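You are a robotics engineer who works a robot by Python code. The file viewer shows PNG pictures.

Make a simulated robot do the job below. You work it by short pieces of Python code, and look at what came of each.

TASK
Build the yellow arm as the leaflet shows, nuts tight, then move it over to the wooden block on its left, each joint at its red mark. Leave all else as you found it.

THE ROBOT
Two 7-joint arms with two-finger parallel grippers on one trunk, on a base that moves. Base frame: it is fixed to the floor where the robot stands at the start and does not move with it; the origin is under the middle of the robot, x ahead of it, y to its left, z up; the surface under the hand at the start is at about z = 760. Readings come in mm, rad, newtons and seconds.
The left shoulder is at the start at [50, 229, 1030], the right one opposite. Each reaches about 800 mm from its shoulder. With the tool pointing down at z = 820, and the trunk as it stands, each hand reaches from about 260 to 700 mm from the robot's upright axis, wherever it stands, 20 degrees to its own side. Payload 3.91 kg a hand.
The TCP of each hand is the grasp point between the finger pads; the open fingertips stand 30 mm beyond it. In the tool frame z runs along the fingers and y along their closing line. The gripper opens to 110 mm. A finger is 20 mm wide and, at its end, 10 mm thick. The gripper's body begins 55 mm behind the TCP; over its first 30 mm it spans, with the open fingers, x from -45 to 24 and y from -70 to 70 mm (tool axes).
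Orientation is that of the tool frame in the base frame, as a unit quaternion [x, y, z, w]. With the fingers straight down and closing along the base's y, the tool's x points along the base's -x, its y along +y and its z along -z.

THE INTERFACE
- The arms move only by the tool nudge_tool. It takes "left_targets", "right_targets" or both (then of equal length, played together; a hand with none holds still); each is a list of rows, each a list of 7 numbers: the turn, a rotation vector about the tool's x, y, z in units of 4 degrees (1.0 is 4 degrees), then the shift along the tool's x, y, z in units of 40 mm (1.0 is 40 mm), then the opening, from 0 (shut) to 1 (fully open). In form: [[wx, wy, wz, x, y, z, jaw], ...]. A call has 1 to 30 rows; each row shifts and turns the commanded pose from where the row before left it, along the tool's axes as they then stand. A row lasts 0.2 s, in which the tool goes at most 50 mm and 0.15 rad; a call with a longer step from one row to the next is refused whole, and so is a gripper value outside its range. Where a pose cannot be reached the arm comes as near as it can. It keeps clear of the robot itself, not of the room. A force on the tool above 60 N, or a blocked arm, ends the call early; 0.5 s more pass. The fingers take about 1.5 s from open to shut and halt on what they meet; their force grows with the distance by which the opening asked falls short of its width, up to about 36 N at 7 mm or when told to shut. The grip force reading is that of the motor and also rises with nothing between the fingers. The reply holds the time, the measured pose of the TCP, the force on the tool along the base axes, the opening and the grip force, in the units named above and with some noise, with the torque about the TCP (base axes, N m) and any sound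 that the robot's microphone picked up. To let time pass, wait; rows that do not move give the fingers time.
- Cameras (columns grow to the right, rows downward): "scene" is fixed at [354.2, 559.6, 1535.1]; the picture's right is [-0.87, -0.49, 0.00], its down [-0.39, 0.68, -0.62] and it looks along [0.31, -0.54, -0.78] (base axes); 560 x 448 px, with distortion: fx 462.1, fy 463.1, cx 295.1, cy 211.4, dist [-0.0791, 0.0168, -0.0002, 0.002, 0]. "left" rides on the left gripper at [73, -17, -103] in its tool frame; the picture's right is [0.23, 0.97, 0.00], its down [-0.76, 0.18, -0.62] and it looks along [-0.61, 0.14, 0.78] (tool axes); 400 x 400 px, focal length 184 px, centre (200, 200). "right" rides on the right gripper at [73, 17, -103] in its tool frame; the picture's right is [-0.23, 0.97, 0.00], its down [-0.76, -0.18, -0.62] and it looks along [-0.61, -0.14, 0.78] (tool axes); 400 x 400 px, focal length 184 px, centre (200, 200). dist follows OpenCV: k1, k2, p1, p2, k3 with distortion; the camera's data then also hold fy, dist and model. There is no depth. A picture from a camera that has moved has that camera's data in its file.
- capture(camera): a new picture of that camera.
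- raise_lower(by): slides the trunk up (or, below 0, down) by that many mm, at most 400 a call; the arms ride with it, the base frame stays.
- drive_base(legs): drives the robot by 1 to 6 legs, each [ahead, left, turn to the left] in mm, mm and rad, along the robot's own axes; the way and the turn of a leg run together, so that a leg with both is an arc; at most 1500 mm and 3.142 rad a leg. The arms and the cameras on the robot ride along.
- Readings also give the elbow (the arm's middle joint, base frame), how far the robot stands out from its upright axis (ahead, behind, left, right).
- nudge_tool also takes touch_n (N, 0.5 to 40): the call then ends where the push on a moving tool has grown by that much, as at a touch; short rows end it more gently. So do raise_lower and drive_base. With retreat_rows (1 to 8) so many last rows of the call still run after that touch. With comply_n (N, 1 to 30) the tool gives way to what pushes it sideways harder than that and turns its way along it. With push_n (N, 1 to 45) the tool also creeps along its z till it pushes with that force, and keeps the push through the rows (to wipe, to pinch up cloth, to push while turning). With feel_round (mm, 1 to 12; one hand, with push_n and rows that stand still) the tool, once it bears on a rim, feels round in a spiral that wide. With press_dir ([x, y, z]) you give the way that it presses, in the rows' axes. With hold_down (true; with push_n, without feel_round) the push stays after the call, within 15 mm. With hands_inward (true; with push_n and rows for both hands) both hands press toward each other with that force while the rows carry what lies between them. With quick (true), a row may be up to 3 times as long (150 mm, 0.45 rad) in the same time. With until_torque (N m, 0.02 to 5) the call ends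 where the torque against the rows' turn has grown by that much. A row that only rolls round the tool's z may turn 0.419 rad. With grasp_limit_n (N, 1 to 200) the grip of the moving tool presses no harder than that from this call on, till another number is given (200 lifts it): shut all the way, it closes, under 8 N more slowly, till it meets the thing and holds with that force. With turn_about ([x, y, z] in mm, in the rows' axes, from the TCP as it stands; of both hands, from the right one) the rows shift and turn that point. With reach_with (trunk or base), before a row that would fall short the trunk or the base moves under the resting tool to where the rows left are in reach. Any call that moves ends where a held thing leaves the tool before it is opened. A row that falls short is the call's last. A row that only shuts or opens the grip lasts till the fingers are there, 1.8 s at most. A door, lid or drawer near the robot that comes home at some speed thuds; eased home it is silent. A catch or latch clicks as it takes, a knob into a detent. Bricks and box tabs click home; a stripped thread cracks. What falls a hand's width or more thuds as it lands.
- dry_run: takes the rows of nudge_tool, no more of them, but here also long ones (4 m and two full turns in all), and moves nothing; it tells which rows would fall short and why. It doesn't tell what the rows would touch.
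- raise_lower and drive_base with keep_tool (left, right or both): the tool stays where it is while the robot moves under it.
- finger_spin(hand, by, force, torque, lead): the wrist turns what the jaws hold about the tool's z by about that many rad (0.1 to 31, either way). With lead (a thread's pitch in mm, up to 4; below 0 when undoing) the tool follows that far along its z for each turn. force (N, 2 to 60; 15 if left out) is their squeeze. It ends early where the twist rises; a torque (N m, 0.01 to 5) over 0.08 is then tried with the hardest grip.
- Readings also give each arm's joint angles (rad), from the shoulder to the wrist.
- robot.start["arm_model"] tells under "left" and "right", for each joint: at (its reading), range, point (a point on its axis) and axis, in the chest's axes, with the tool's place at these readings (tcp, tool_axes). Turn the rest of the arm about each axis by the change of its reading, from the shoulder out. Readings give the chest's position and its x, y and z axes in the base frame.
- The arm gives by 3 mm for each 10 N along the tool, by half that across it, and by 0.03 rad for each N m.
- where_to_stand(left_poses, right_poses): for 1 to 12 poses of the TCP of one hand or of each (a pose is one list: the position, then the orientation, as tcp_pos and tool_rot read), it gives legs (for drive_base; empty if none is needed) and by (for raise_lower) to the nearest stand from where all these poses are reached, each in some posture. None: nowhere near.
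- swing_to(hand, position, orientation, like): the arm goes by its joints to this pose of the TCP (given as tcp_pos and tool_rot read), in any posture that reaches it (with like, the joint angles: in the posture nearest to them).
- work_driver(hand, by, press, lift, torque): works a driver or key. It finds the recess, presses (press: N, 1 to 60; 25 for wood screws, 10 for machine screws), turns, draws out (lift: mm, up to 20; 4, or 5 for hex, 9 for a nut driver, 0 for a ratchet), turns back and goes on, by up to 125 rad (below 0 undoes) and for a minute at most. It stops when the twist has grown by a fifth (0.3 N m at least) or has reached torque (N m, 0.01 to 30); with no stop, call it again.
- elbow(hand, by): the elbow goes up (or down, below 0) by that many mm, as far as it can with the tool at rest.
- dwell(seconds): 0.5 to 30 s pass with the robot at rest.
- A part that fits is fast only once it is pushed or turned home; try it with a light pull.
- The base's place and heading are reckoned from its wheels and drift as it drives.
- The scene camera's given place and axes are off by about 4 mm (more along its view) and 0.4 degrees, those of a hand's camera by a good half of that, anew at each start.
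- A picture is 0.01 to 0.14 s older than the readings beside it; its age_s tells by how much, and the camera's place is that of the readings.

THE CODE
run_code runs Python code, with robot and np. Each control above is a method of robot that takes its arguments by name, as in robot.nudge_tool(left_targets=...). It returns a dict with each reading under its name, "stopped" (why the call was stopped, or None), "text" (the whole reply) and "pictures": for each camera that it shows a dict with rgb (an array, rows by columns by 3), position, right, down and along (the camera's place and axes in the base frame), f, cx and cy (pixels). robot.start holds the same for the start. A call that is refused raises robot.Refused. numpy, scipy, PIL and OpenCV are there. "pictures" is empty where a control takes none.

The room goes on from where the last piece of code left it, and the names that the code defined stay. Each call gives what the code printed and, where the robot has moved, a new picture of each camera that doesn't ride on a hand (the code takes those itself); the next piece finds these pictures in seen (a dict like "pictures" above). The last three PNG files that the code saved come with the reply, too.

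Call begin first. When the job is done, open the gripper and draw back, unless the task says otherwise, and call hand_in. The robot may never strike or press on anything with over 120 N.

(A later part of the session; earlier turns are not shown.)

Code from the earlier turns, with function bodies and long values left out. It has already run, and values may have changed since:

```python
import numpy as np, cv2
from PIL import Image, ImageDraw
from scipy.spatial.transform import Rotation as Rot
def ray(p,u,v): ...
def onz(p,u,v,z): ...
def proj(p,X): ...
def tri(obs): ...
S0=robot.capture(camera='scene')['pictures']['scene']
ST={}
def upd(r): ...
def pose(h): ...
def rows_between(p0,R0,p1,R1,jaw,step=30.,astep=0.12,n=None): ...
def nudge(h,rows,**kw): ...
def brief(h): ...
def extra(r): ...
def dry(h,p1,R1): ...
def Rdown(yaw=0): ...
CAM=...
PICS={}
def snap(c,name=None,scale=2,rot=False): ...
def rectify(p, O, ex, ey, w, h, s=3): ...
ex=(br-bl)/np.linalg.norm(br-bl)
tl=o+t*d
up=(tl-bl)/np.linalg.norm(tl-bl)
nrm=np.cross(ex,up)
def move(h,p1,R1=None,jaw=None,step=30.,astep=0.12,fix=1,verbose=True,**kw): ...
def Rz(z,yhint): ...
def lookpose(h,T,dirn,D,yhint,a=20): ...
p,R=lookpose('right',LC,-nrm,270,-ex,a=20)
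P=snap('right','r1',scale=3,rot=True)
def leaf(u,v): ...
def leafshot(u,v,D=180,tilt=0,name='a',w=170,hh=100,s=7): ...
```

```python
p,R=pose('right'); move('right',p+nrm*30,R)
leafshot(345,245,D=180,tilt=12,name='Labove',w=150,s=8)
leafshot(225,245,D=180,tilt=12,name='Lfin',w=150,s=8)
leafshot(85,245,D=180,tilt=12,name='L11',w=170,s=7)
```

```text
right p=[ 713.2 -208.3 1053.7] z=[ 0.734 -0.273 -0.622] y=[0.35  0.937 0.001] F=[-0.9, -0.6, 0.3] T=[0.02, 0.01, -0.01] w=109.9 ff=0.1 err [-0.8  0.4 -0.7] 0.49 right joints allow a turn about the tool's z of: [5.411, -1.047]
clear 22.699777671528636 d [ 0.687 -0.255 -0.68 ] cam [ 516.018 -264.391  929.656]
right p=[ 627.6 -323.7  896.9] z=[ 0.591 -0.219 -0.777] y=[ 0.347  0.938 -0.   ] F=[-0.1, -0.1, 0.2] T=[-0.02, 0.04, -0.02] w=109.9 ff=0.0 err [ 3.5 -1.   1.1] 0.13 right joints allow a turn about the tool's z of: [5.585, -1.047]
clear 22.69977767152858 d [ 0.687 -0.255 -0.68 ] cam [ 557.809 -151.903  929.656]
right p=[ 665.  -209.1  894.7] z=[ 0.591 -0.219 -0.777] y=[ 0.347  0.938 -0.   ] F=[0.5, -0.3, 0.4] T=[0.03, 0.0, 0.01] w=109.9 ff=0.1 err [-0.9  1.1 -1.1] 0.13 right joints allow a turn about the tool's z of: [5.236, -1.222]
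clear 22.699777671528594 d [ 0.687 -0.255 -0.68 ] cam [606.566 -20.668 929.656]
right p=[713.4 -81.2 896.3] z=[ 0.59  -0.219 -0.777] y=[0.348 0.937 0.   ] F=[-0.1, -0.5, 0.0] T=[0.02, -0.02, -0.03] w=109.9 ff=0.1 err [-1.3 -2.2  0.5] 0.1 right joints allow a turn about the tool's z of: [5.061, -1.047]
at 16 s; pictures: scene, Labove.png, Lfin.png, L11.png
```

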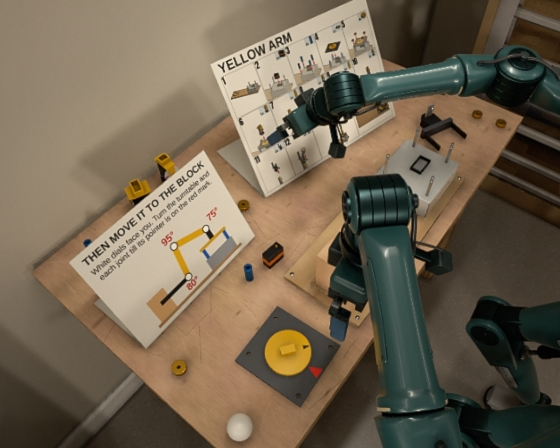

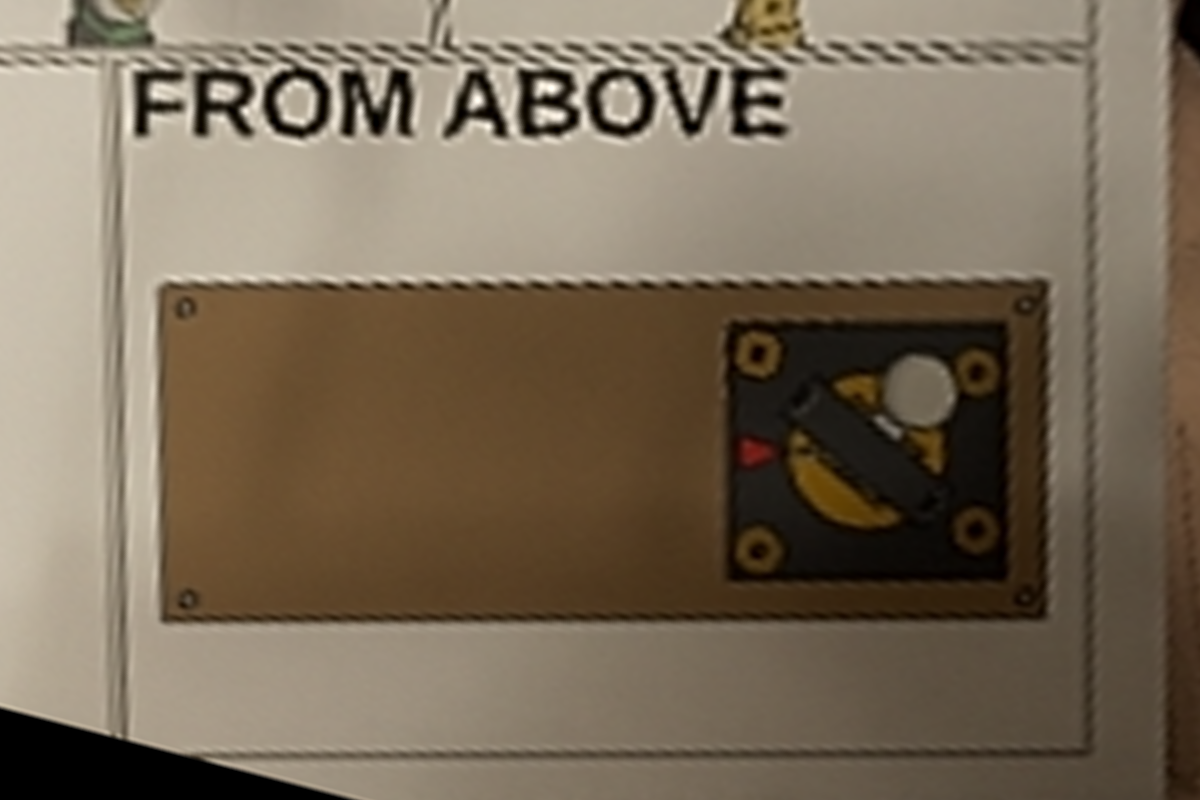

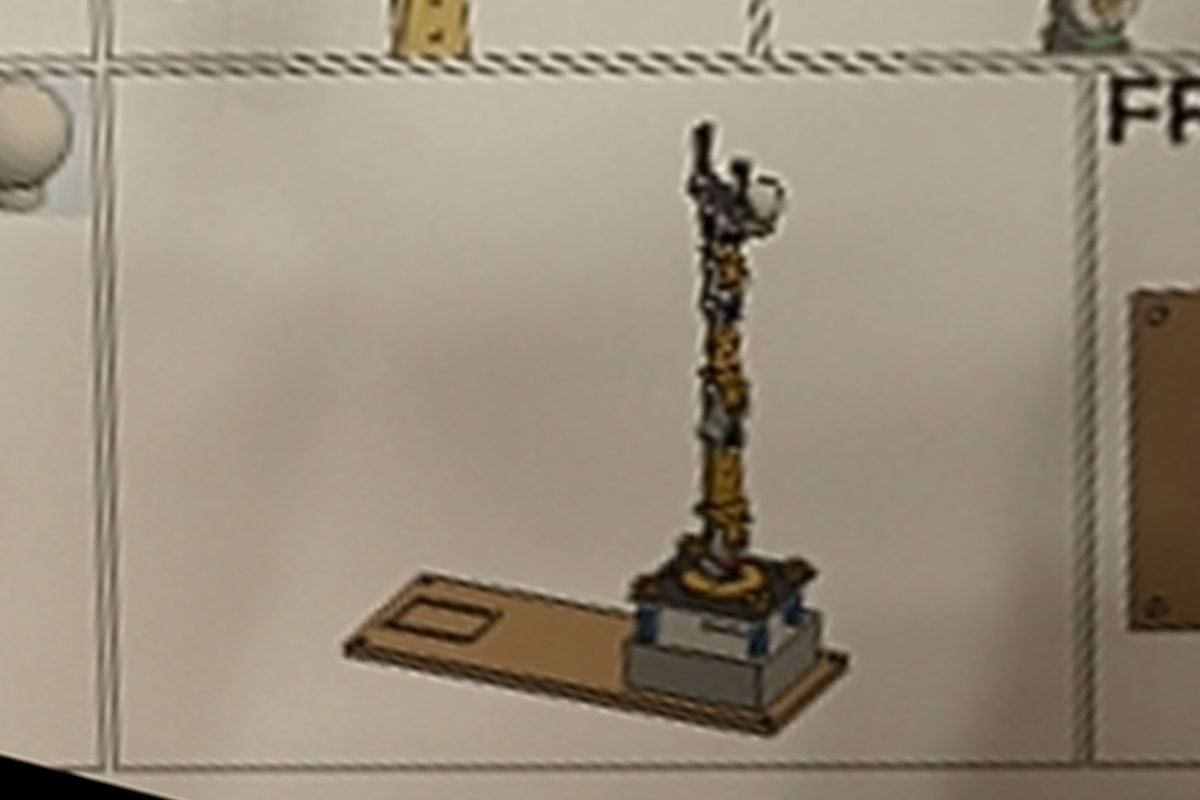

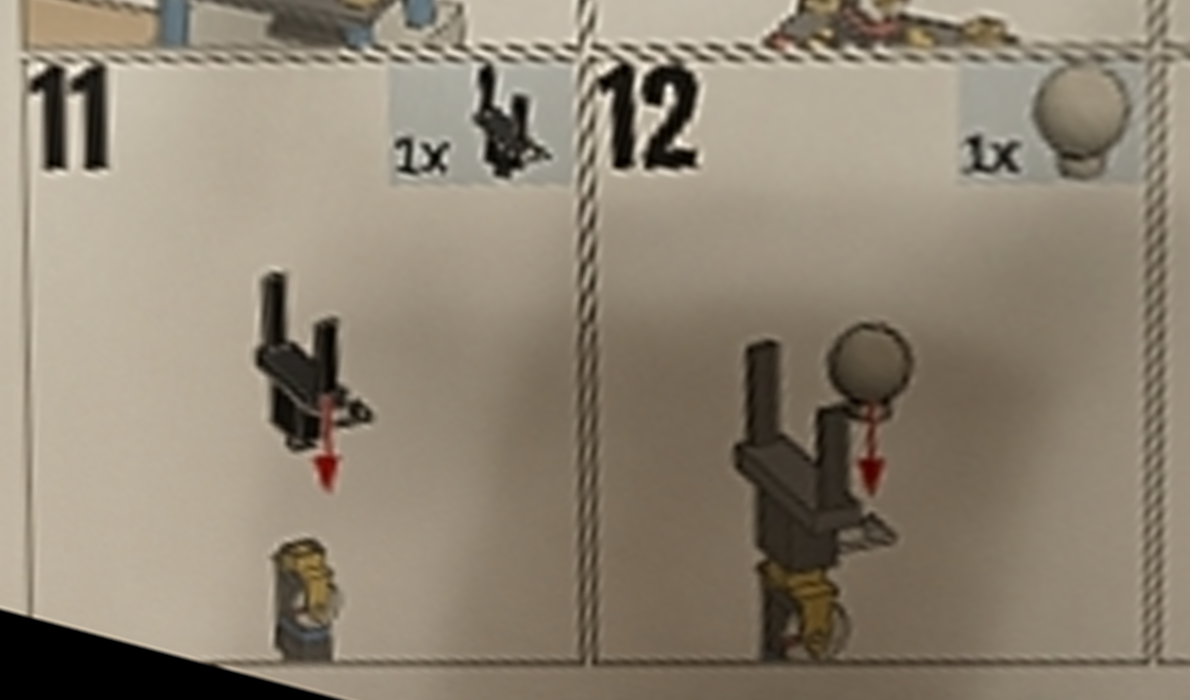

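```python
p,R=pose('right'); move('right',p+nrm*60,R)
bl2=onz(S0,292/2,695/2,760); br2=onz(S0,510/2,472/2,760)
ex2=(br2-bl2)/np.linalg.norm(br2-bl2)
o,d=ray(S0,138/2,524/2)
t=((bl2-o)@ex2)/(d@ex2); tl2=o+t*d; print(tl2,np.linalg.norm(tl2-bl2),np.linalg.norm(br2-bl2))
up2=(tl2-bl2)/np.linalg.norm(tl2-bl2); nrm2=np.cross(ex2,up2); print(ex2,up2,nrm2)
Image.fromarray(rectify(S0,tl2,ex2,-up2,305,225,4)).save('a.png')
move('right',[600,-200,1100],Rdown(0))
move('right',[640,-330,1130],Rdown(-10))
snap('right','r2',scale=3,rot=True)
```

```text
right p=[665.5 -62.9 926.9] z=[ 0.592 -0.221 -0.775] y=[ 0.348  0.938 -0.002] F=[-0.1, 0.4, 0.2] T=[0.0, -0.02, 0.01] w=109.9 ff=0.0 err [ 0.4  0.4 -0.2] 0.21 right joints allow a turn about the tool's z of: [5.061, -1.222]
[849.394 406.481 929.32 ] 205.17994333294052 300.1131815312686
[-0.127 -0.992  0.   ] [ 0.56  -0.072  0.825] [-0.819  0.105  0.565]
right p=[ 599.2 -199.2 1099.2] z=[-0.002  0.006 -1.   ] y=[-0.004  1.     0.006] F=[0.3, -0.3, 0.5] T=[-0.03, -0.03, -0.01] w=109.9 ff=0.0 err [-0.8  0.8 -0.8] 0.43 right joints allow a turn about the tool's z of: [5.76, 0.0]
right p=[ 601.6 -213.2 1101.4] z=[ 0.006  0.002 -1.   ] y=[0.018 1.    0.002] F=[-0.2, -0.2, -0.8] T=[0.0, -0.04, 0.01] w=109.9 ff=0.0 err [-38.4 116.8 -28.6] 8.98 right hand out of reach, approached as far as the arm can: row 1 (row 1: joint 6, 7 at its end (1 is at the shoulder); short by 12.0 mm and 0.017 rad) | right joints allow a turn about the tool's z of: [5.934, 0.0]
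at 19 s; pictures: scene, a.png, r2.png
```

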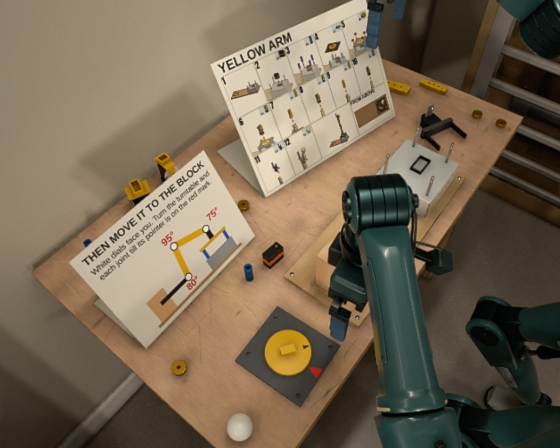

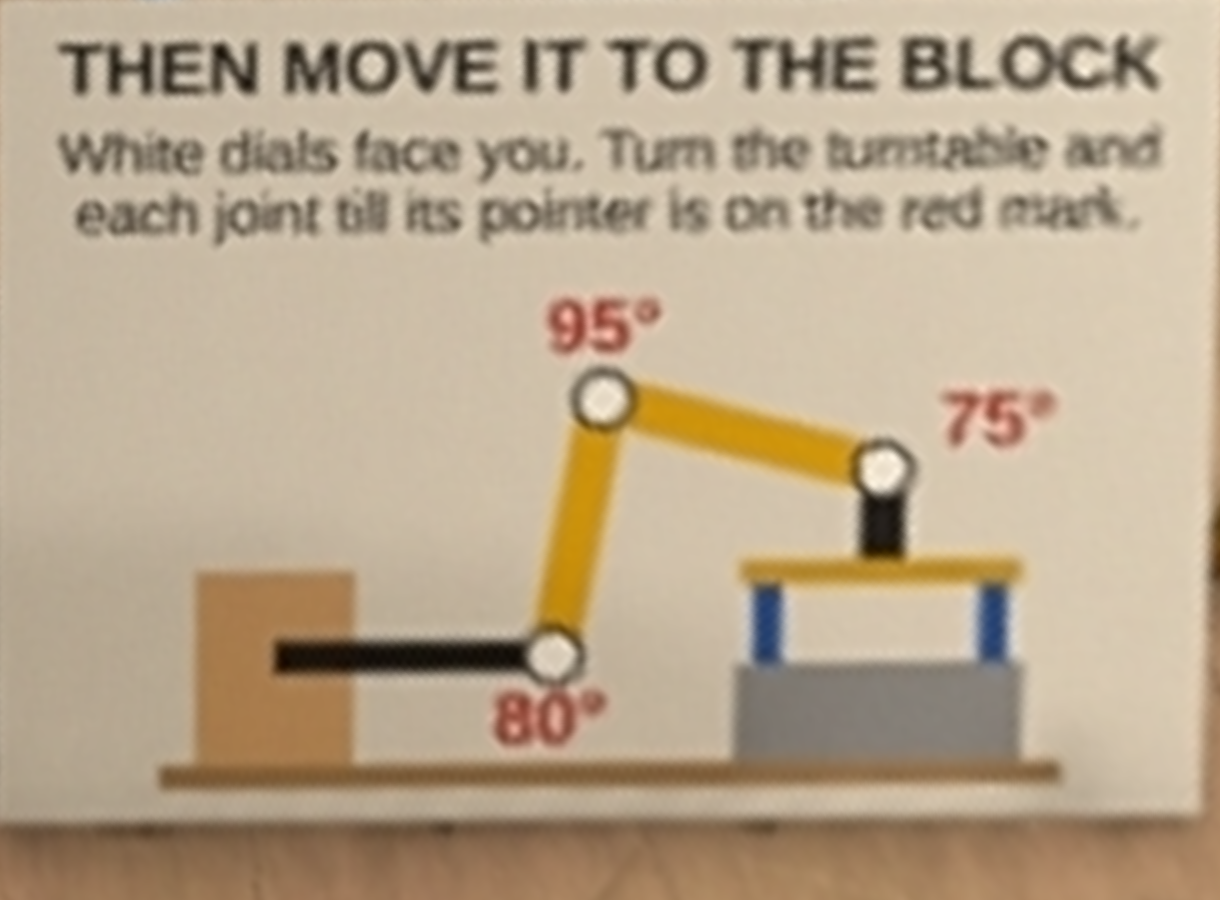

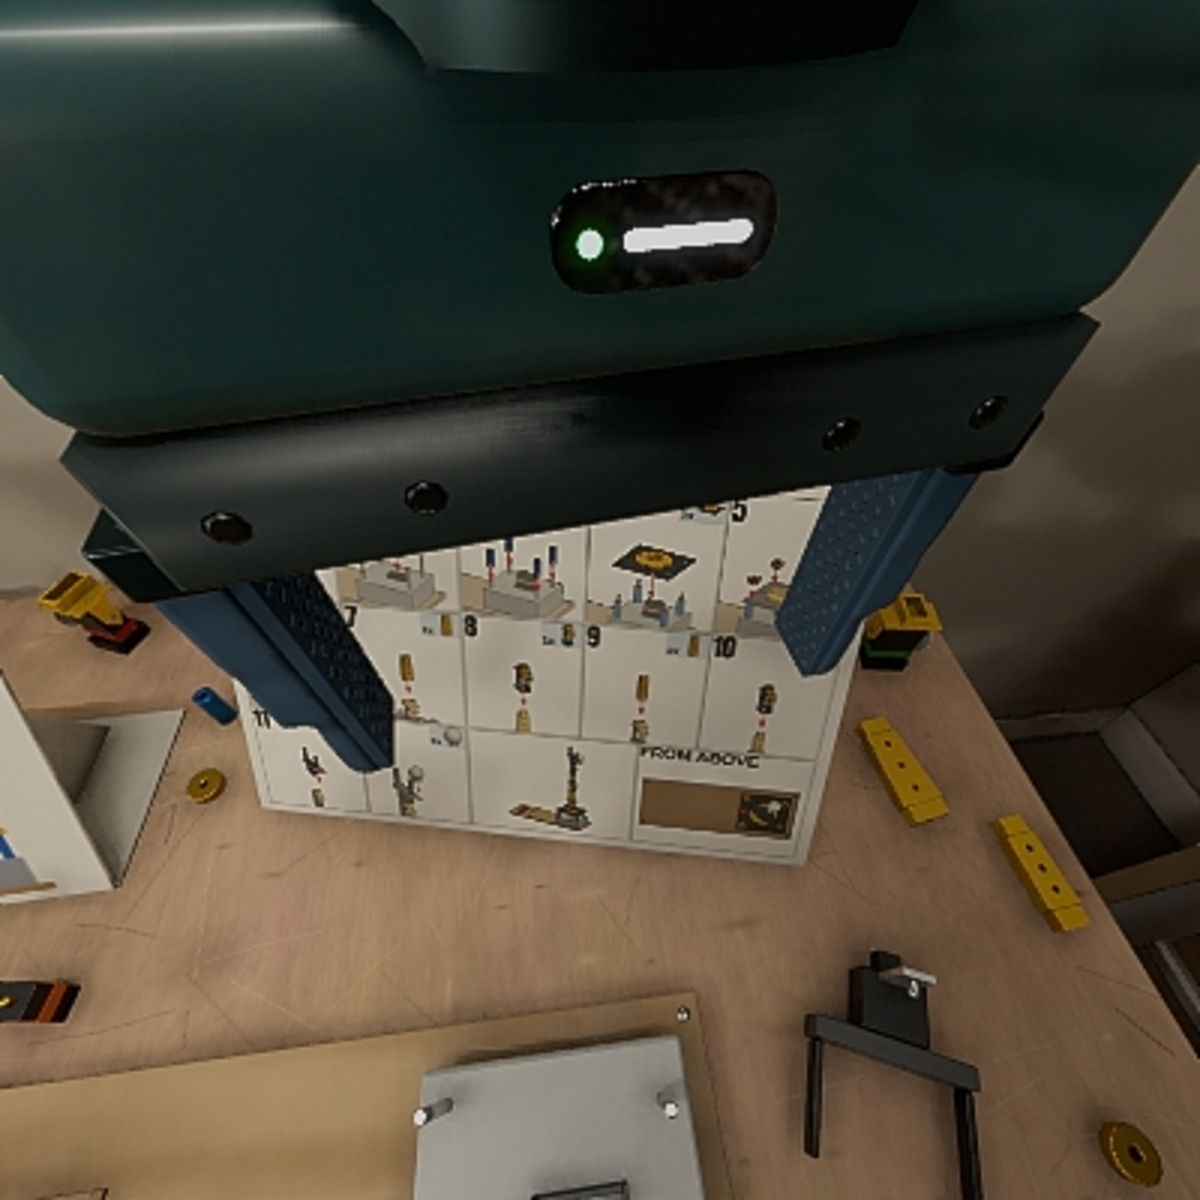

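```python
r=upd(robot.raise_lower(by=200)); print(r['text'])
d=np.array([0.45,0,-0.89])
p,R=lookpose('right',[800,-250,760],[0.4,0.0,-0.9],600,[0,1,0],a=15)
print(p,dry('right',p,R))
```

```text
t: 22.2
left_tcp_pos: [431.6, 248.8, 1168.3]
left_tool_rot: [-0.001, 1.0, 0.0, 0.0]
left_contact_force: [0.1, -0.8, 0.0]
left_wrist_torque: [0.03, -0.01, 0.0]
left_grip_width: 109.9
left_finger_force: 0.1
left_joint angles: [1.686, 0.925, -1.297, 1.829, -1.403, 1.904, -2.199]
left_elbow: [250.3, 464.4, 1258.6]
right_tcp_pos: [603.1, -214.4, 1300.6]
right_tool_rot: [0.009, 1.0, 0.0, 0.003]
right_contact_force: [0.6, -0.6, 0.0]
right_wrist_torque: [0.03, 0.0, -0.01]
right_grip_width: 109.9
right_finger_force: 0.0
right_joint angles: [2.019, 0.045, -1.62, 0.143, -1.477, 2.004, -3.016]
right_elbow: [332.2, -224.1, 1364.3]
trunk travel left (down, up): [-450.0, 53.0]
robot x, y, heading: [2.0, 0.6, -0.002]
stands out: [648.0, 295.0, 533.0, 295.0]
chest position: [0.3, -0.4, 1228.8]
chest axes: [[1.0, 0.0, 0.0001], [0.0, 1.0, 0.0], [-0.0001, 0.0, 1.0]]
[ 644.472 -267.    1217.917] every row is in reach
at 22 s; pictures: scene
```

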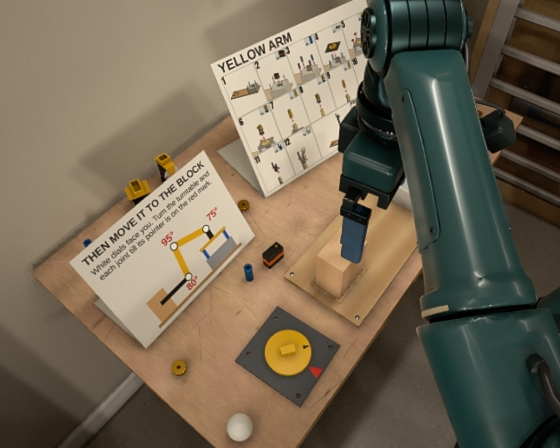

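```python
move('right',p,R)
snap('right','r3',scale=3,rot=True)
p,R=lookpose('right',[880,-330,760],[0.4,-0.1,-0.9],560,[0,1,0],a=0)
print(p,dry('right',p,R))
```

```text
right p=[ 644.2 -266.4 1217.9] z=[ 0.15  -0.002 -0.989] y=[ 0.004  1.    -0.002] F=[-0.2, 1.0, -0.6] T=[-0.07, 0.03, 0.01] w=109.9 ff=0.0 err [-0.3  0.6 -0. ] 0.44 right joints allow a turn about the tool's z of: [5.76, 0.0]
[ 761.355 -300.749 1206.693] right hand would fall short: row 1, 2, 3 (row 1: joint 7 at its end (1 is at the shoulder); short by 11.0 mm and 0.017 rad; no clear posture reaches the last pose from here; it does with the base 100.0 mm ahead and 0.0 to the left; it does with the tool turned by [-0.017, -0.524, 0.052] rad about the base axes; with reach_with the robot looks for a place from which the rows are in reach)
at 23 s; pictures: scene, r3.png
```

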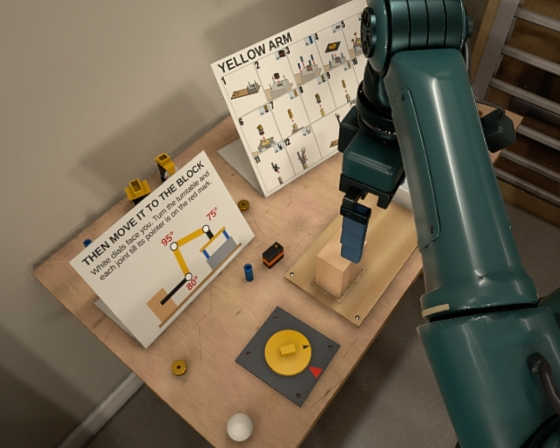

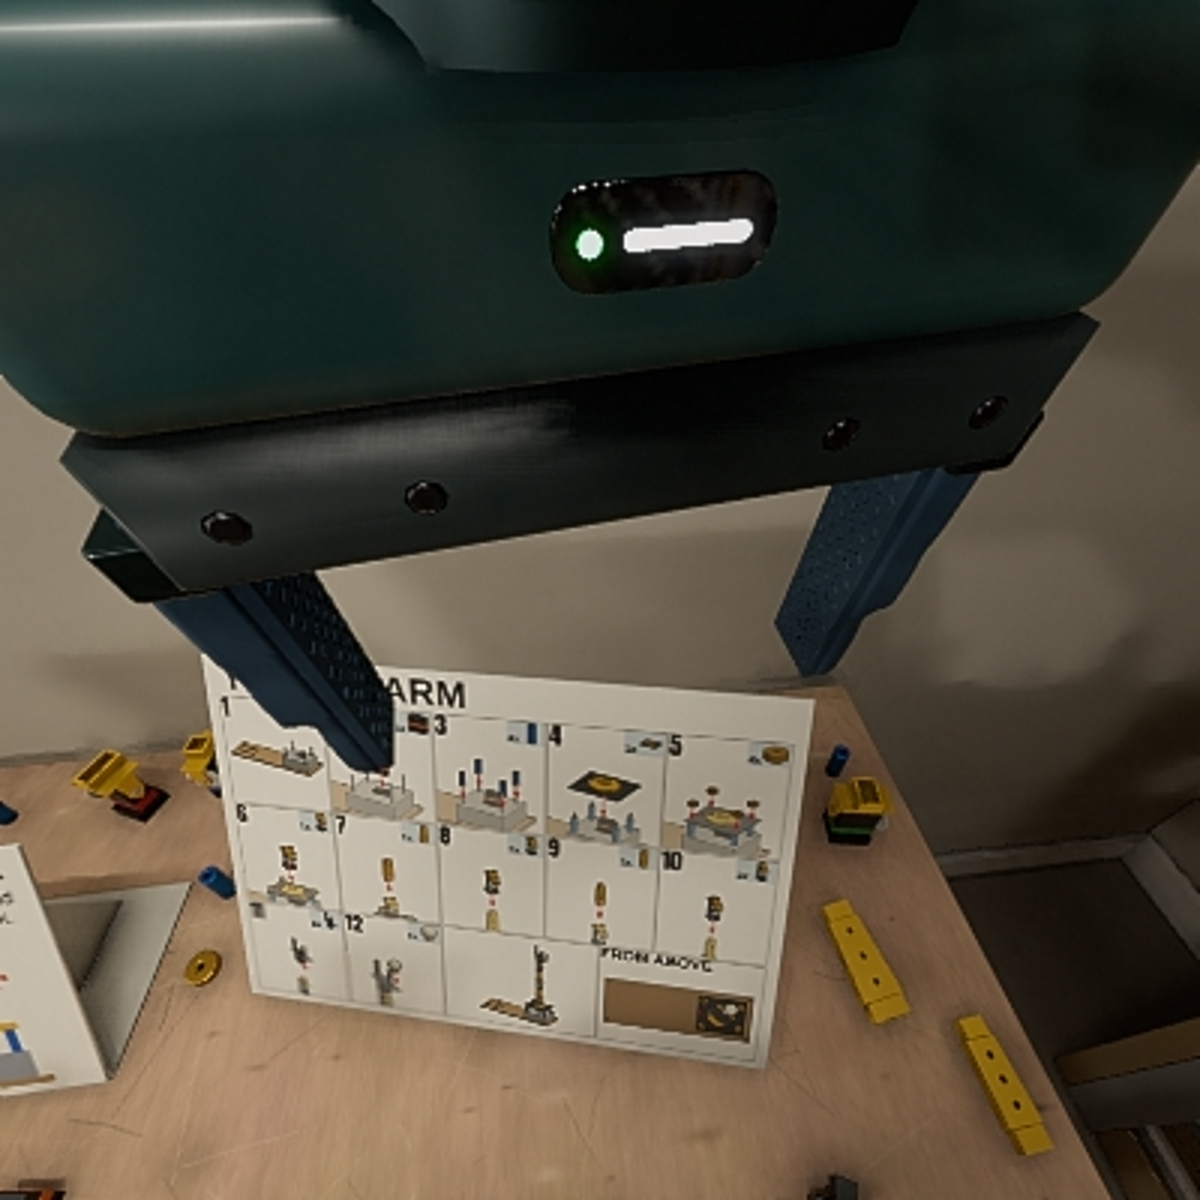

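```python
lib4=r'''
def uvr(X,Y,s=3): return 400-X/s-0.5, 400-Y/s-0.5
def uvn(X,Y,s=3): return X/s-0.5, Y/s-0.5
def topview(p,x0,x1,y0,y1,z,s=2,grid=50,name='a'):
    # picture up = +x, left = +y
    im=Image.fromarray(rectify(p,[x1,y1,z],[0,-1,0],[-1,0,0],y1-y0,x1-x0,s))
    d=ImageDraw.Draw(im)
    if grid:
        for x in np.arange(np.ceil(x0/grid)*grid,x1,grid):
            d.line([(0,(x1-x)*s),(12,(x1-x)*s)],fill=(0,255,255)); d.text((14,(x1-x)*s-5),str(int(x)),fill=(0,255,255))
            for y in np.arange(np.ceil(y0/grid)*grid,y1,grid):
                cx,cy=(y1-y)*s,(x1-x)*s; d.line([(cx-2,cy),(cx+2,cy)],fill=(0,255,255)); d.line([(cx,cy-2),(cx,cy+2)],fill=(0,255,255))
        for y in np.arange(np.ceil(y0/grid)*grid,y1,grid):
            d.line([((y1-y)*s,0),((y1-y)*s,12)],fill=(0,255,255)); d.text(((y1-y)*s-8,14),str(int(y)),fill=(0,255,255))
    if name: im.save(name+'.png')
    return im
'''
open('lib4.py','w').write(lib4); exec(lib4)
P=PICS['r3']
for k,(X,Y) in {'spacerR':(833,769),'green':(848,832),'red':(140,803),'spacerM':(225,890),'nut':(203,968),'spacerL':(8,815),'tablecorner':(843,686),'table right edge':(1110,1190),'far edge':(0,768)}.items():
    print(k,onz(P,*uvr(X,Y),760))
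move('right',[480,-300,1200],Rdown(10))
snap('right','r4',scale=3,rot=True)
snap('left','l4',scale=3,rot=True)
```

```text
spacerR [ 804.618 -549.501  760.   ]
green [ 739.396 -527.648  760.   ]
red [949.622 183.885 760.   ]
spacerM [831.389  70.043 760.   ]
nut [766.762  72.313 760.   ]
spacerL [969.943 319.525 760.   ]
tablecorner [ 902.171 -619.989  760.   ]
table right edge [ 482.93  -563.644  760.   ]
far edge [1037.214  359.833  760.   ]
right p=[ 478.7 -299.9 1202.8] z=[ 0.004  0.    -1.   ] y=[-0.177  0.984 -0.   ] F=[-0.5, -0.6, -0.3] T=[-0.02, 0.02, 0.0] w=109.9 ff=0.0 err [-1.3  0.1  2.8] 0.31 right joints allow a turn about the tool's z of: [5.76, -0.349]
at 25 s; pictures: scene, r4.png, l4.png
```

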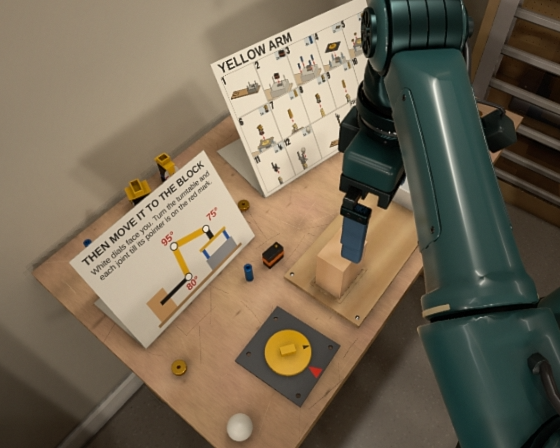

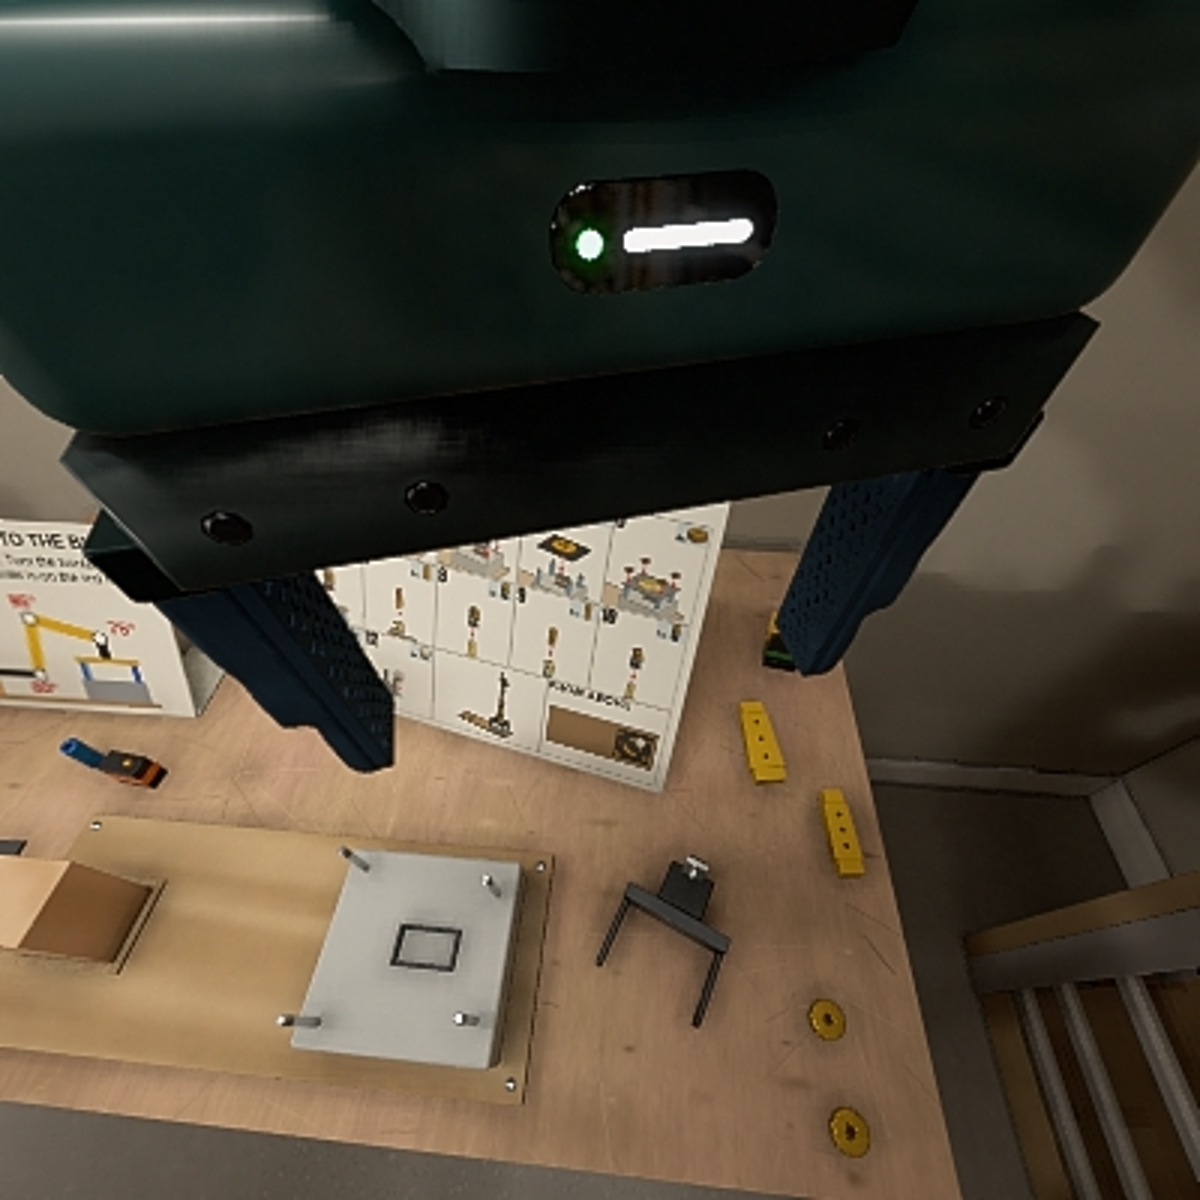

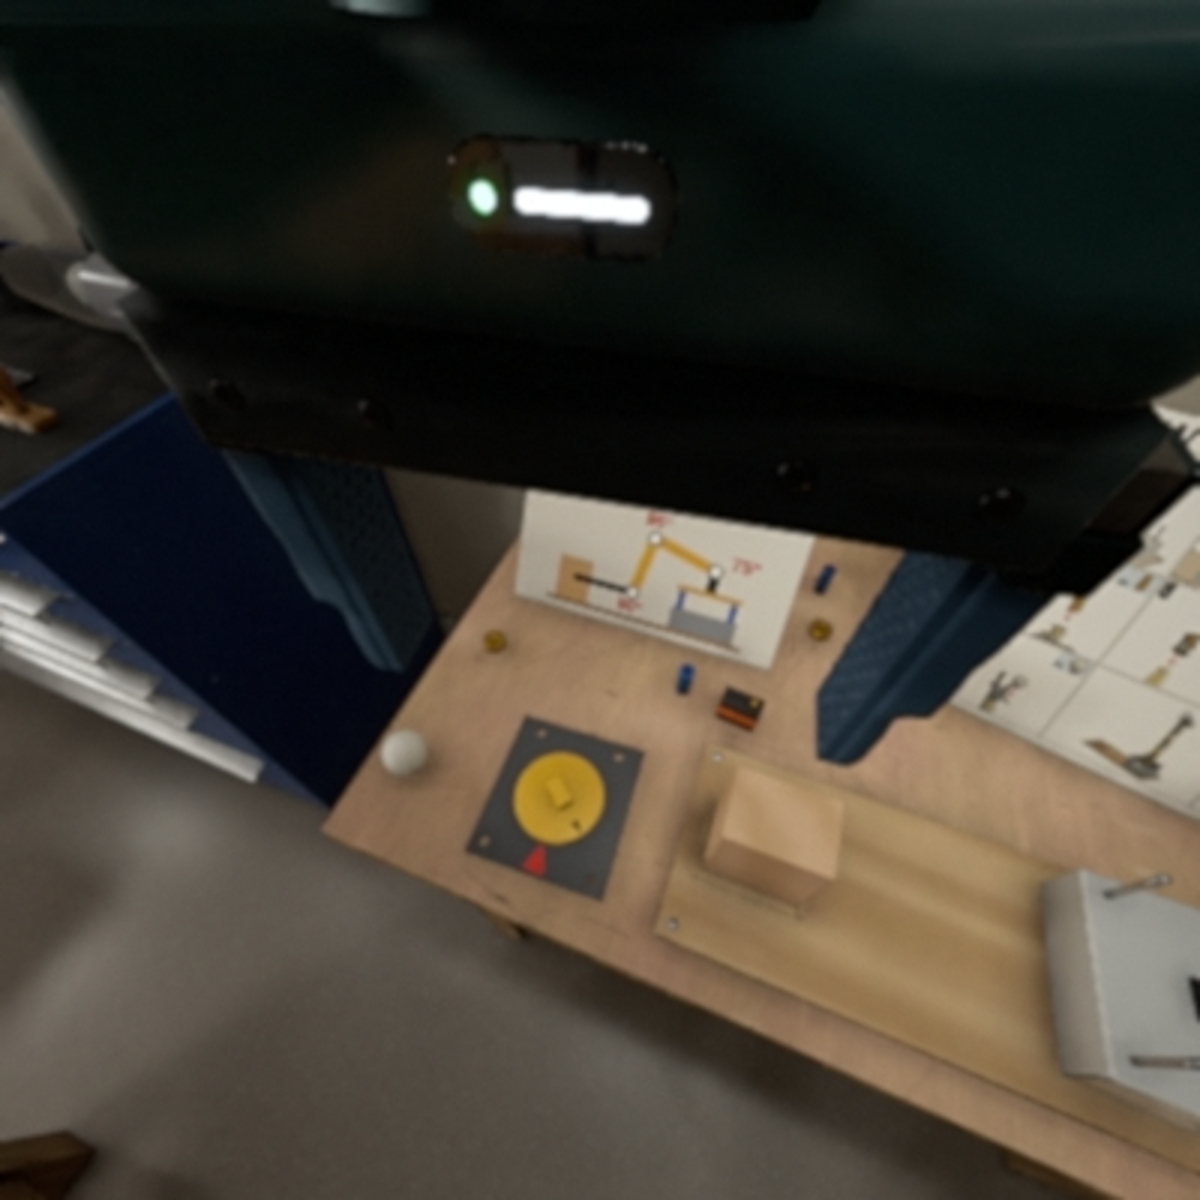

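```python
lib5=r'''
AM=robot.start['arm_model']
def fk_chest(h,q,pts=False):
    m=AM[h]; R=np.eye(3); t=np.zeros(3); P=[];A=[]
    for i in range(7):
        a=np.array(m['axis'][i],float); a/=np.linalg.norm(a); c=np.array(m['point'][i],float)
        P.append(R@c+t); A.append(R@a)
        Ri=Rot.from_rotvec(a*(q[i]-m['at'][i])).as_matrix()
        t=t+R@(c-Ri@c); R=R@Ri
    p=R@np.array(m['tcp'])+t; Rt=R@np.array(m['tool_axes']).T
    return (p,Rt,np.array(P),np.array(A)) if pts else (p,Rt)
def chest():
    return np.array(ST['chest position'],float),np.array(ST['chest axes'],float).T
def fk(h,q=None,ch=None):
    if q is None: q=ST[h+'_joint angles']
    c,C=ch or chest(); p,R,P,A=fk_chest(h,q,True)
    return c+C@p,C@R,c+P@C.T,A@C.T
def ik(h,p,R,q0,ch=None,qpref=None,it=80,margin=0.03):
    lo,hi=np.array(AM[h]['range']).T; lo=lo+margin; hi=hi-margin
    q=np.clip(np.array(q0,float),lo,hi)
    for k in range(it):
        pp,RR,P,A=fk(h,q,ch)
        e=np.r_[(p-pp)/300,Rot.from_matrix(R@RR.T).as_rotvec()]
        J=np.vstack([np.cross(A,pp-P).T/300,A.T])
        act=np.ones(7)
        for _ in range(3):
            Ja=J*act; Ji=Ja.T@np.linalg.inv(Ja@Ja.T+1e-4*np.eye(6)); dq=Ji@e
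            if qpref is not None and k<it-15: dq+=(np.eye(7)-Ji@Ja)@(0.2*(qpref-q))*act
            bad=((q+dq<lo)&(q<=lo+1e-6))|((q+dq>hi)&(q>=hi-1e-6))
            if not bad.any(): break
            act[bad]=0
        n=np.abs(dq).max()
        if n>0.3: dq*=0.3/n
        q=np.clip(q+dq,lo,hi)
        if qpref is None and np.linalg.norm(e)<1e-4: break
    pp,RR,P,A=fk(h,q,ch)
    return q,np.linalg.norm(p-pp),Rot.from_matrix(R@RR.T).magnitude()
def quat(R): return [float(x) for x in Rot.from_matrix(R).as_quat()]
'''
open('lib5.py','w').write(lib5); exec(lib5)
for h in('left','right'): print(fk(h)[0],pose(h)[0],ST[h+'_joint angles'])
move('right',[420,-200,1150],Rdown(-80))
move('right',[420,-150,1150],Rdown(-175))
snap('right','r5',scale=3,rot=True)
print(ST['right_joint angles'])
```

```text
[ 431.906  248.494 1166.997] [ 431.9  248.9 1168.5] [1.681, 0.929, -1.299, 1.833, -1.407, 1.899, -2.199]
[ 478.928 -302.049 1200.876] [ 478.7 -299.9 1202.8] [1.897, 0.92, -1.522, 1.555, -1.374, 1.873, -2.648]
right p=[ 420.7 -200.9 1147. ] z=[-0.001 -0.002 -1.   ] y=[ 0.985  0.173 -0.002] F=[0.0, 0.1, -0.7] T=[-0.01, -0.02, 0.01] w=109.9 ff=0.0 err [ 0.7 -0.9 -3. ] 0.12 right joints allow a turn about the tool's z of: [4.014, -2.269]
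right p=[ 419.5 -150.1 1149.2] z=[ 0.  0. -1.] y=[ 0.084 -0.996  0.   ] F=[0.3, 0.4, 0.3] T=[-0.01, 0.0, 0.02] w=109.9 ff=0.0 err [-0.5 -0.1 -0.8] 0.19 right joints allow a turn about the tool's z of: [2.269, -4.014]
[1.997, 0.707, -1.745, 1.876, -1.234, 1.578, 1.058]
at 32 s; pictures: scene, r5.png
```

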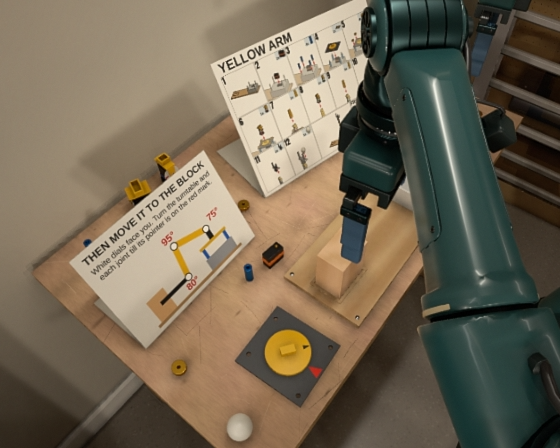

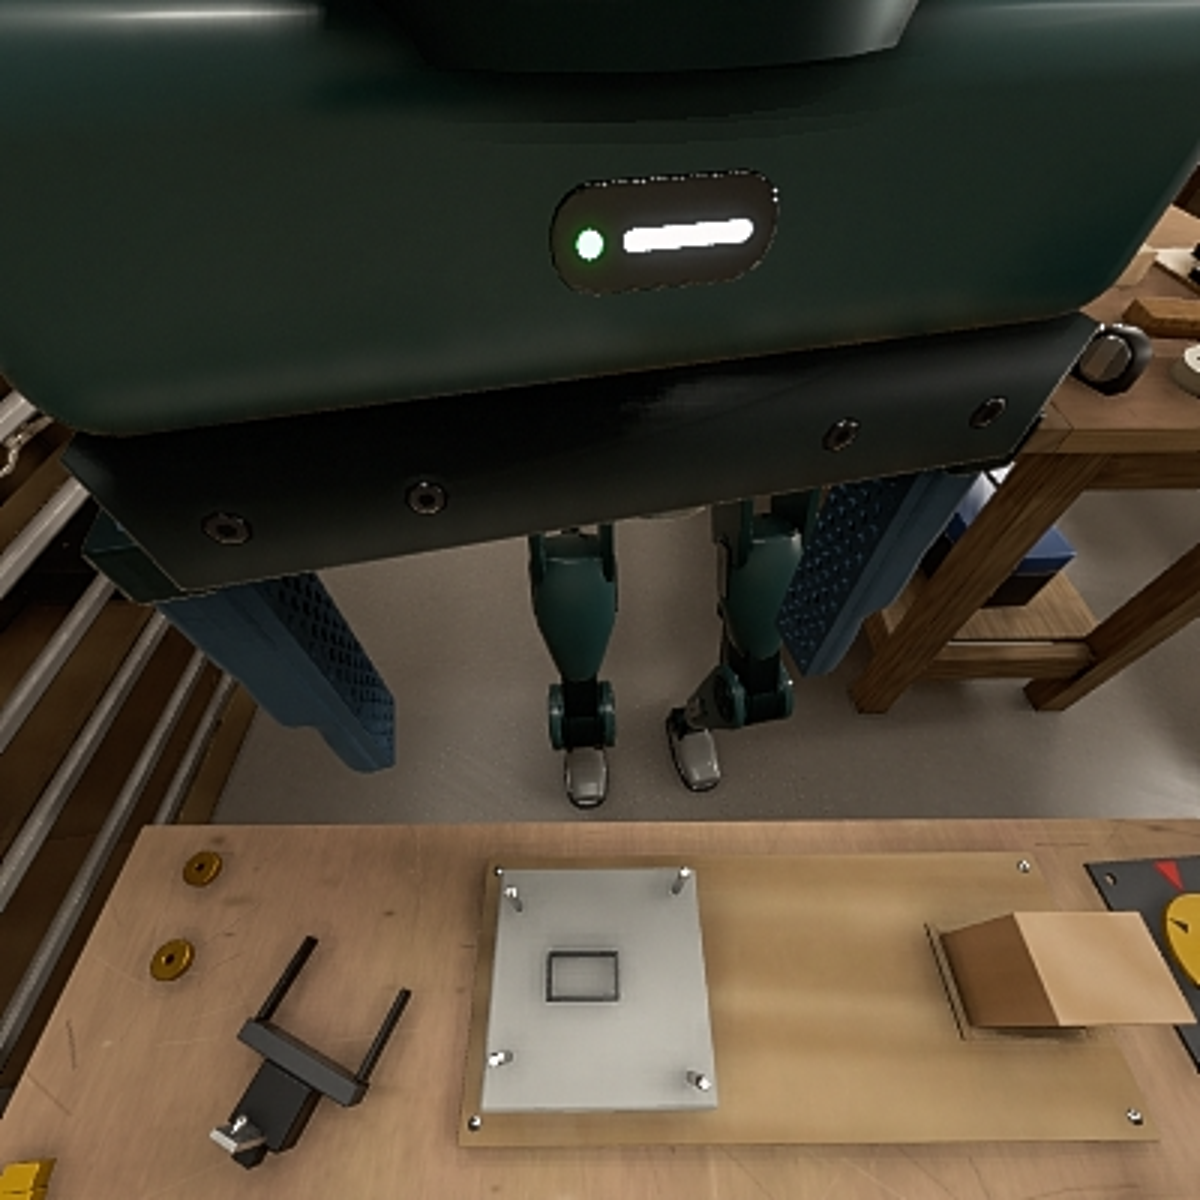

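```python
P=PICS['l4']
for k,(X,Y,z) in {'table near-left':(323,828,760),'table left edge':(515,545,760),'table near edge':(1130,1195,760),'chest floor?':(330,805,0),'chest floor2':(200,765,0),'chest back floor':(440,635,0),'chest top front(900)':(0,515,900),'leg':(522,935,0),'bench':(90,1150,0)}.items():
    print(k,onz(P,*uvr(X,Y),z))
P=PICS['r5']
for k,(X,Y,z) in {'table near-right':(143,825,760),'toeR':(587,808,0),'toeL':(700,792,0),'bench leg1':(865,712,0),'bench leg2':(1045,710,0),'rack':(215,820,0),'rack2':(255,690,0),'kneeR':(583,745,480),'kneeL':(757,722,480)}.items():
    print(k,onz(P,*uvr(X,Y),z))
P=PICS['r4']
for k,(X,Y,z) in {'wall corner':(1090,797,0),'wall':(880,785,0),'rack':(968,985,0)}.items():
    print(k,onz(P,*uvr(X,Y),z))
for nm,pp in {'spL':[970,320,800],'red':[950,184,830],'blue':[975,100,830],'spM':[831,70,800],'spR':[805,-550,800],'green':[739,-528,830]}.items():
    for h in('left','right'):
        r=robot.where_to_stand(**{h+'_poses':[pp+quat(Rdown(0))]}); print(nm,h,r['text'].replace('\n',' ; '))
```

```text
table near-left [444.463 502.406 760.   ]
table left edge [815.1   447.544 760.   ]
table near edge [ 359.06  -116.229  760.   ]
chest floor? [621.018 917.959   0.   ]
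chest floor2 [ 635.317 1267.521    0.   ]
chest back floor [1114.781  863.186    0.   ]
chest top front(900) [614.02  890.803 900.   ]
leg [478.154 414.546   0.   ]
bench [  27.461 1009.882    0.   ]
table near-right [ 296.472 -529.452  760.   ]
toeR [  95.831 -129.423    0.   ]
toeL [ 97.334 129.139   0.   ]
bench leg1 [-37.575 588.059   0.   ]
bench leg2 [  21.859 1036.549    0.   ]
rack [   4.046 -942.53     0.   ]
rack2 [-320.477 -932.786    0.   ]
kneeR [ 156.768 -135.941  480.   ]
kneeL [158.141 130.591 480.   ]
wall corner [  792.843 -1472.295     0.   ]
wall [ 846.605 -990.435    0.   ]
rack [  453.498 -1015.321     0.   ]
spL left legs: None ; by: None
spL right legs: [[300.0, 750.0, 0.0], [0.0, 0.0, 0.524]] ; by: -200.0
red left legs: [[150.0, 75.0, 0.0], [0.0, 0.0, -1.047]] ; by: -200.0
red right legs: [[150.0, 225.0, 0.0], [0.0, 0.0, 1.047]] ; by: -200.0
blue left legs: None ; by: None
blue right legs: None ; by: None
spM left legs: [[150.0, 0.0, 0.0], [0.0, 0.0, -1.047]] ; by: -200.0
spM right legs: [[150.0, 0.0, 0.0], [0.0, 0.0, 1.047]] ; by: -200.0
spR left legs: [[75.0, -225.0, 0.0], [0.0, 0.0, -1.571]] ; by: -200.0
spR right legs: [[75.0, -225.0, 0.0], [0.0, 0.0, 1.047]] ; by: -200.0
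green left legs: [[75.0, -225.0, 0.0], [0.0, 0.0, -1.571]] ; by: -200.0
green right legs: [[75.0, -225.0, 0.0], [0.0, 0.0, 1.047]] ; by: -200.0
at 32 s; pictures: scene
```

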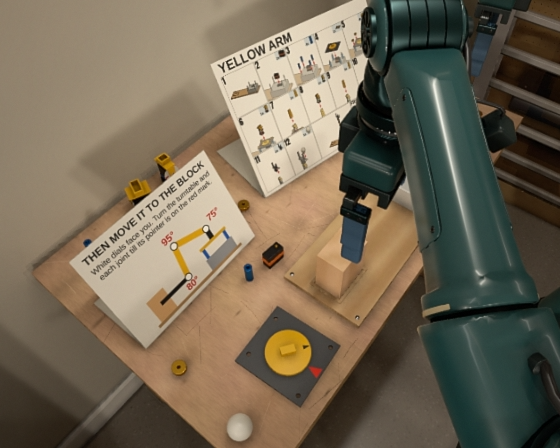

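```python
A,B=PICS['r4'],PICS['r5']
for k,(a,b) in {'stud FL(far left)':((344,851),(703,1084)),'stud FR':((487,880),(495,1060)),'stud NL':((283,1020),(685,873)),'stud NR':((459,1019),(510,892)),
  'base top FL':((358,853),(716,1107)),'base top FR':((518,862),(483,1107)),'base top NR':((492,1066),(500,869)),'base top NL':((291,1046),(695,870)),
  'screw FR':((541,866),(474,1124)),'screw NR':((510,1085),(498,871)),'screw FL':((96,826),(1134,1116)),'nut a':((827,1019),(171,960)),'nut b':((849,1132),(201,868))}.items():
    print(k,*tri([(A,*uvr(*a)),(B,*uvr(*b))]))
```

```text
stud FL(far left) [ 523.063 -111.507  864.775] [2.26, 2.26]
stud FR [ 497.436 -219.982  865.633] [2.23, 2.23]
stud NL [422.998 -97.493 867.992] [2.82, 2.82]
stud NR [ 417.764 -208.345  867.927] [2.61, 2.61]
base top FL [538.403 -97.789 802.369] [1.8, 1.8]
base top FR [ 518.879 -235.215  817.739] [3.54, 3.54]
base top NR [ 392.058 -221.815  815.374] [4.0, 4.0]
base top NL [410.72  -79.258 806.495] [3.2, 3.2]
screw FR [ 528.484 -249.67   762.347] [2.82, 2.82]
screw NR [ 380.726 -229.112  766.502] [2.86, 2.86]
screw FL [587.225 177.264 758.223] [3.56, 3.56]
nut a [ 406.206 -473.629  762.431] [3.19, 3.19]
nut b [ 343.228 -468.889  764.451] [2.92, 2.92]
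at 32 s; pictures: none, as the robot has not moved
```

```python
upd(robot.raise_lower(by=-100))
for i in range(4):
    r=upd(robot.dwell(seconds=0.5)); print(r['right_tcp_pos'],r['right_tool_rot'],robot.capture(camera='right')['pictures']['right']['position'])
for i in range(4):
    r=nudge('right',[[0,0,0,0,0,0,1]]); print('z',r['right_tcp_pos'],r['right_tool_rot'])
for i in range(4):
    r=nudge('right',[[0,0,0,0.01,0,0,1]]); print('0.4',r['right_tcp_pos'],r['right_tool_rot'])
print(r['text'])
```

```text
[421.7, -151.4, 1049.6] [0.999, 0.045, 0.0, 0.0] [ 494.7 -161.8 1154.3]
[421.7, -151.4, 1049.5] [0.999, 0.045, 0.0, 0.0] [ 494.7 -161.8 1154.3]
[421.8, -151.4, 1049.5] [0.999, 0.045, 0.0, -0.001] [ 494.7 -161.8 1154.3]
[421.8, -151.4, 1049.5] [0.999, 0.045, 0.0, -0.001] [ 494.7 -161.8 1154.3]
z [421.8, -151.4, 1049.5] [0.999, 0.045, 0.0, -0.001]
z [421.8, -151.4, 1049.5] [0.999, 0.045, 0.0, -0.001]
z [421.8, -151.4, 1049.5] [0.999, 0.045, 0.0, -0.001]
z [421.8, -151.4, 1049.5] [0.999, 0.045, 0.0, -0.001]
0.4 [421.8, -151.4, 1049.5] [0.999, 0.045, 0.0, -0.001]
0.4 [421.8, -151.4, 1049.5] [0.999, 0.045, 0.0, -0.001]
0.4 [421.6, -149.9, 1049.5] [0.999, 0.045, -0.001, 0.0]
0.4 [421.5, -149.8, 1049.6] [0.999, 0.045, 0.0, -0.001]
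t: 38.0
left_tcp_pos: [430.8, 248.2, 1068.3]
left_tool_rot: [-0.001, 1.0, 0.0, 0.0]
left_contact_force: [0.3, 0.4, -0.1]
left_wrist_torque: [-0.02, -0.02, 0.0]
left_grip_width: 109.9
left_finger_force: 0.0
left_joint angles: [1.688, 0.927, -1.302, 1.831, -1.401, 1.901, -2.197]
left_elbow: [249.4, 466.7, 1157.4]
right_tcp_pos: [421.5, -149.8, 1049.6]
right_tool_rot: [0.999, 0.045, 0.0, -0.001]
right_contact_force: [0.1, 0.2, 0.2]
right_wrist_torque: [-0.01, 0.0, -0.02]
right_grip_width: 109.9
right_finger_force: 0.1
right_joint angles: [2.023, 0.7, -1.773, 1.866, -1.216, 1.564, 1.042]
right_elbow: [278.0, -414.3, 1233.7]
right joints allow a turn about the tool's z of: [2.269, -4.014]
trunk travel left (down, up): [-350.0, 153.0]
robot x, y, heading: [2.0, 0.6, -0.002]
stands out: [523.0, 295.0, 533.0, 477.0]
chest position: [0.9, 0.4, 1130.4]
chest axes: [[1.0, 0.0, 0.0], [0.0, 1.0, 0.0], [0.0, 0.0, 1.0]]
at 38 s; pictures: scene
```

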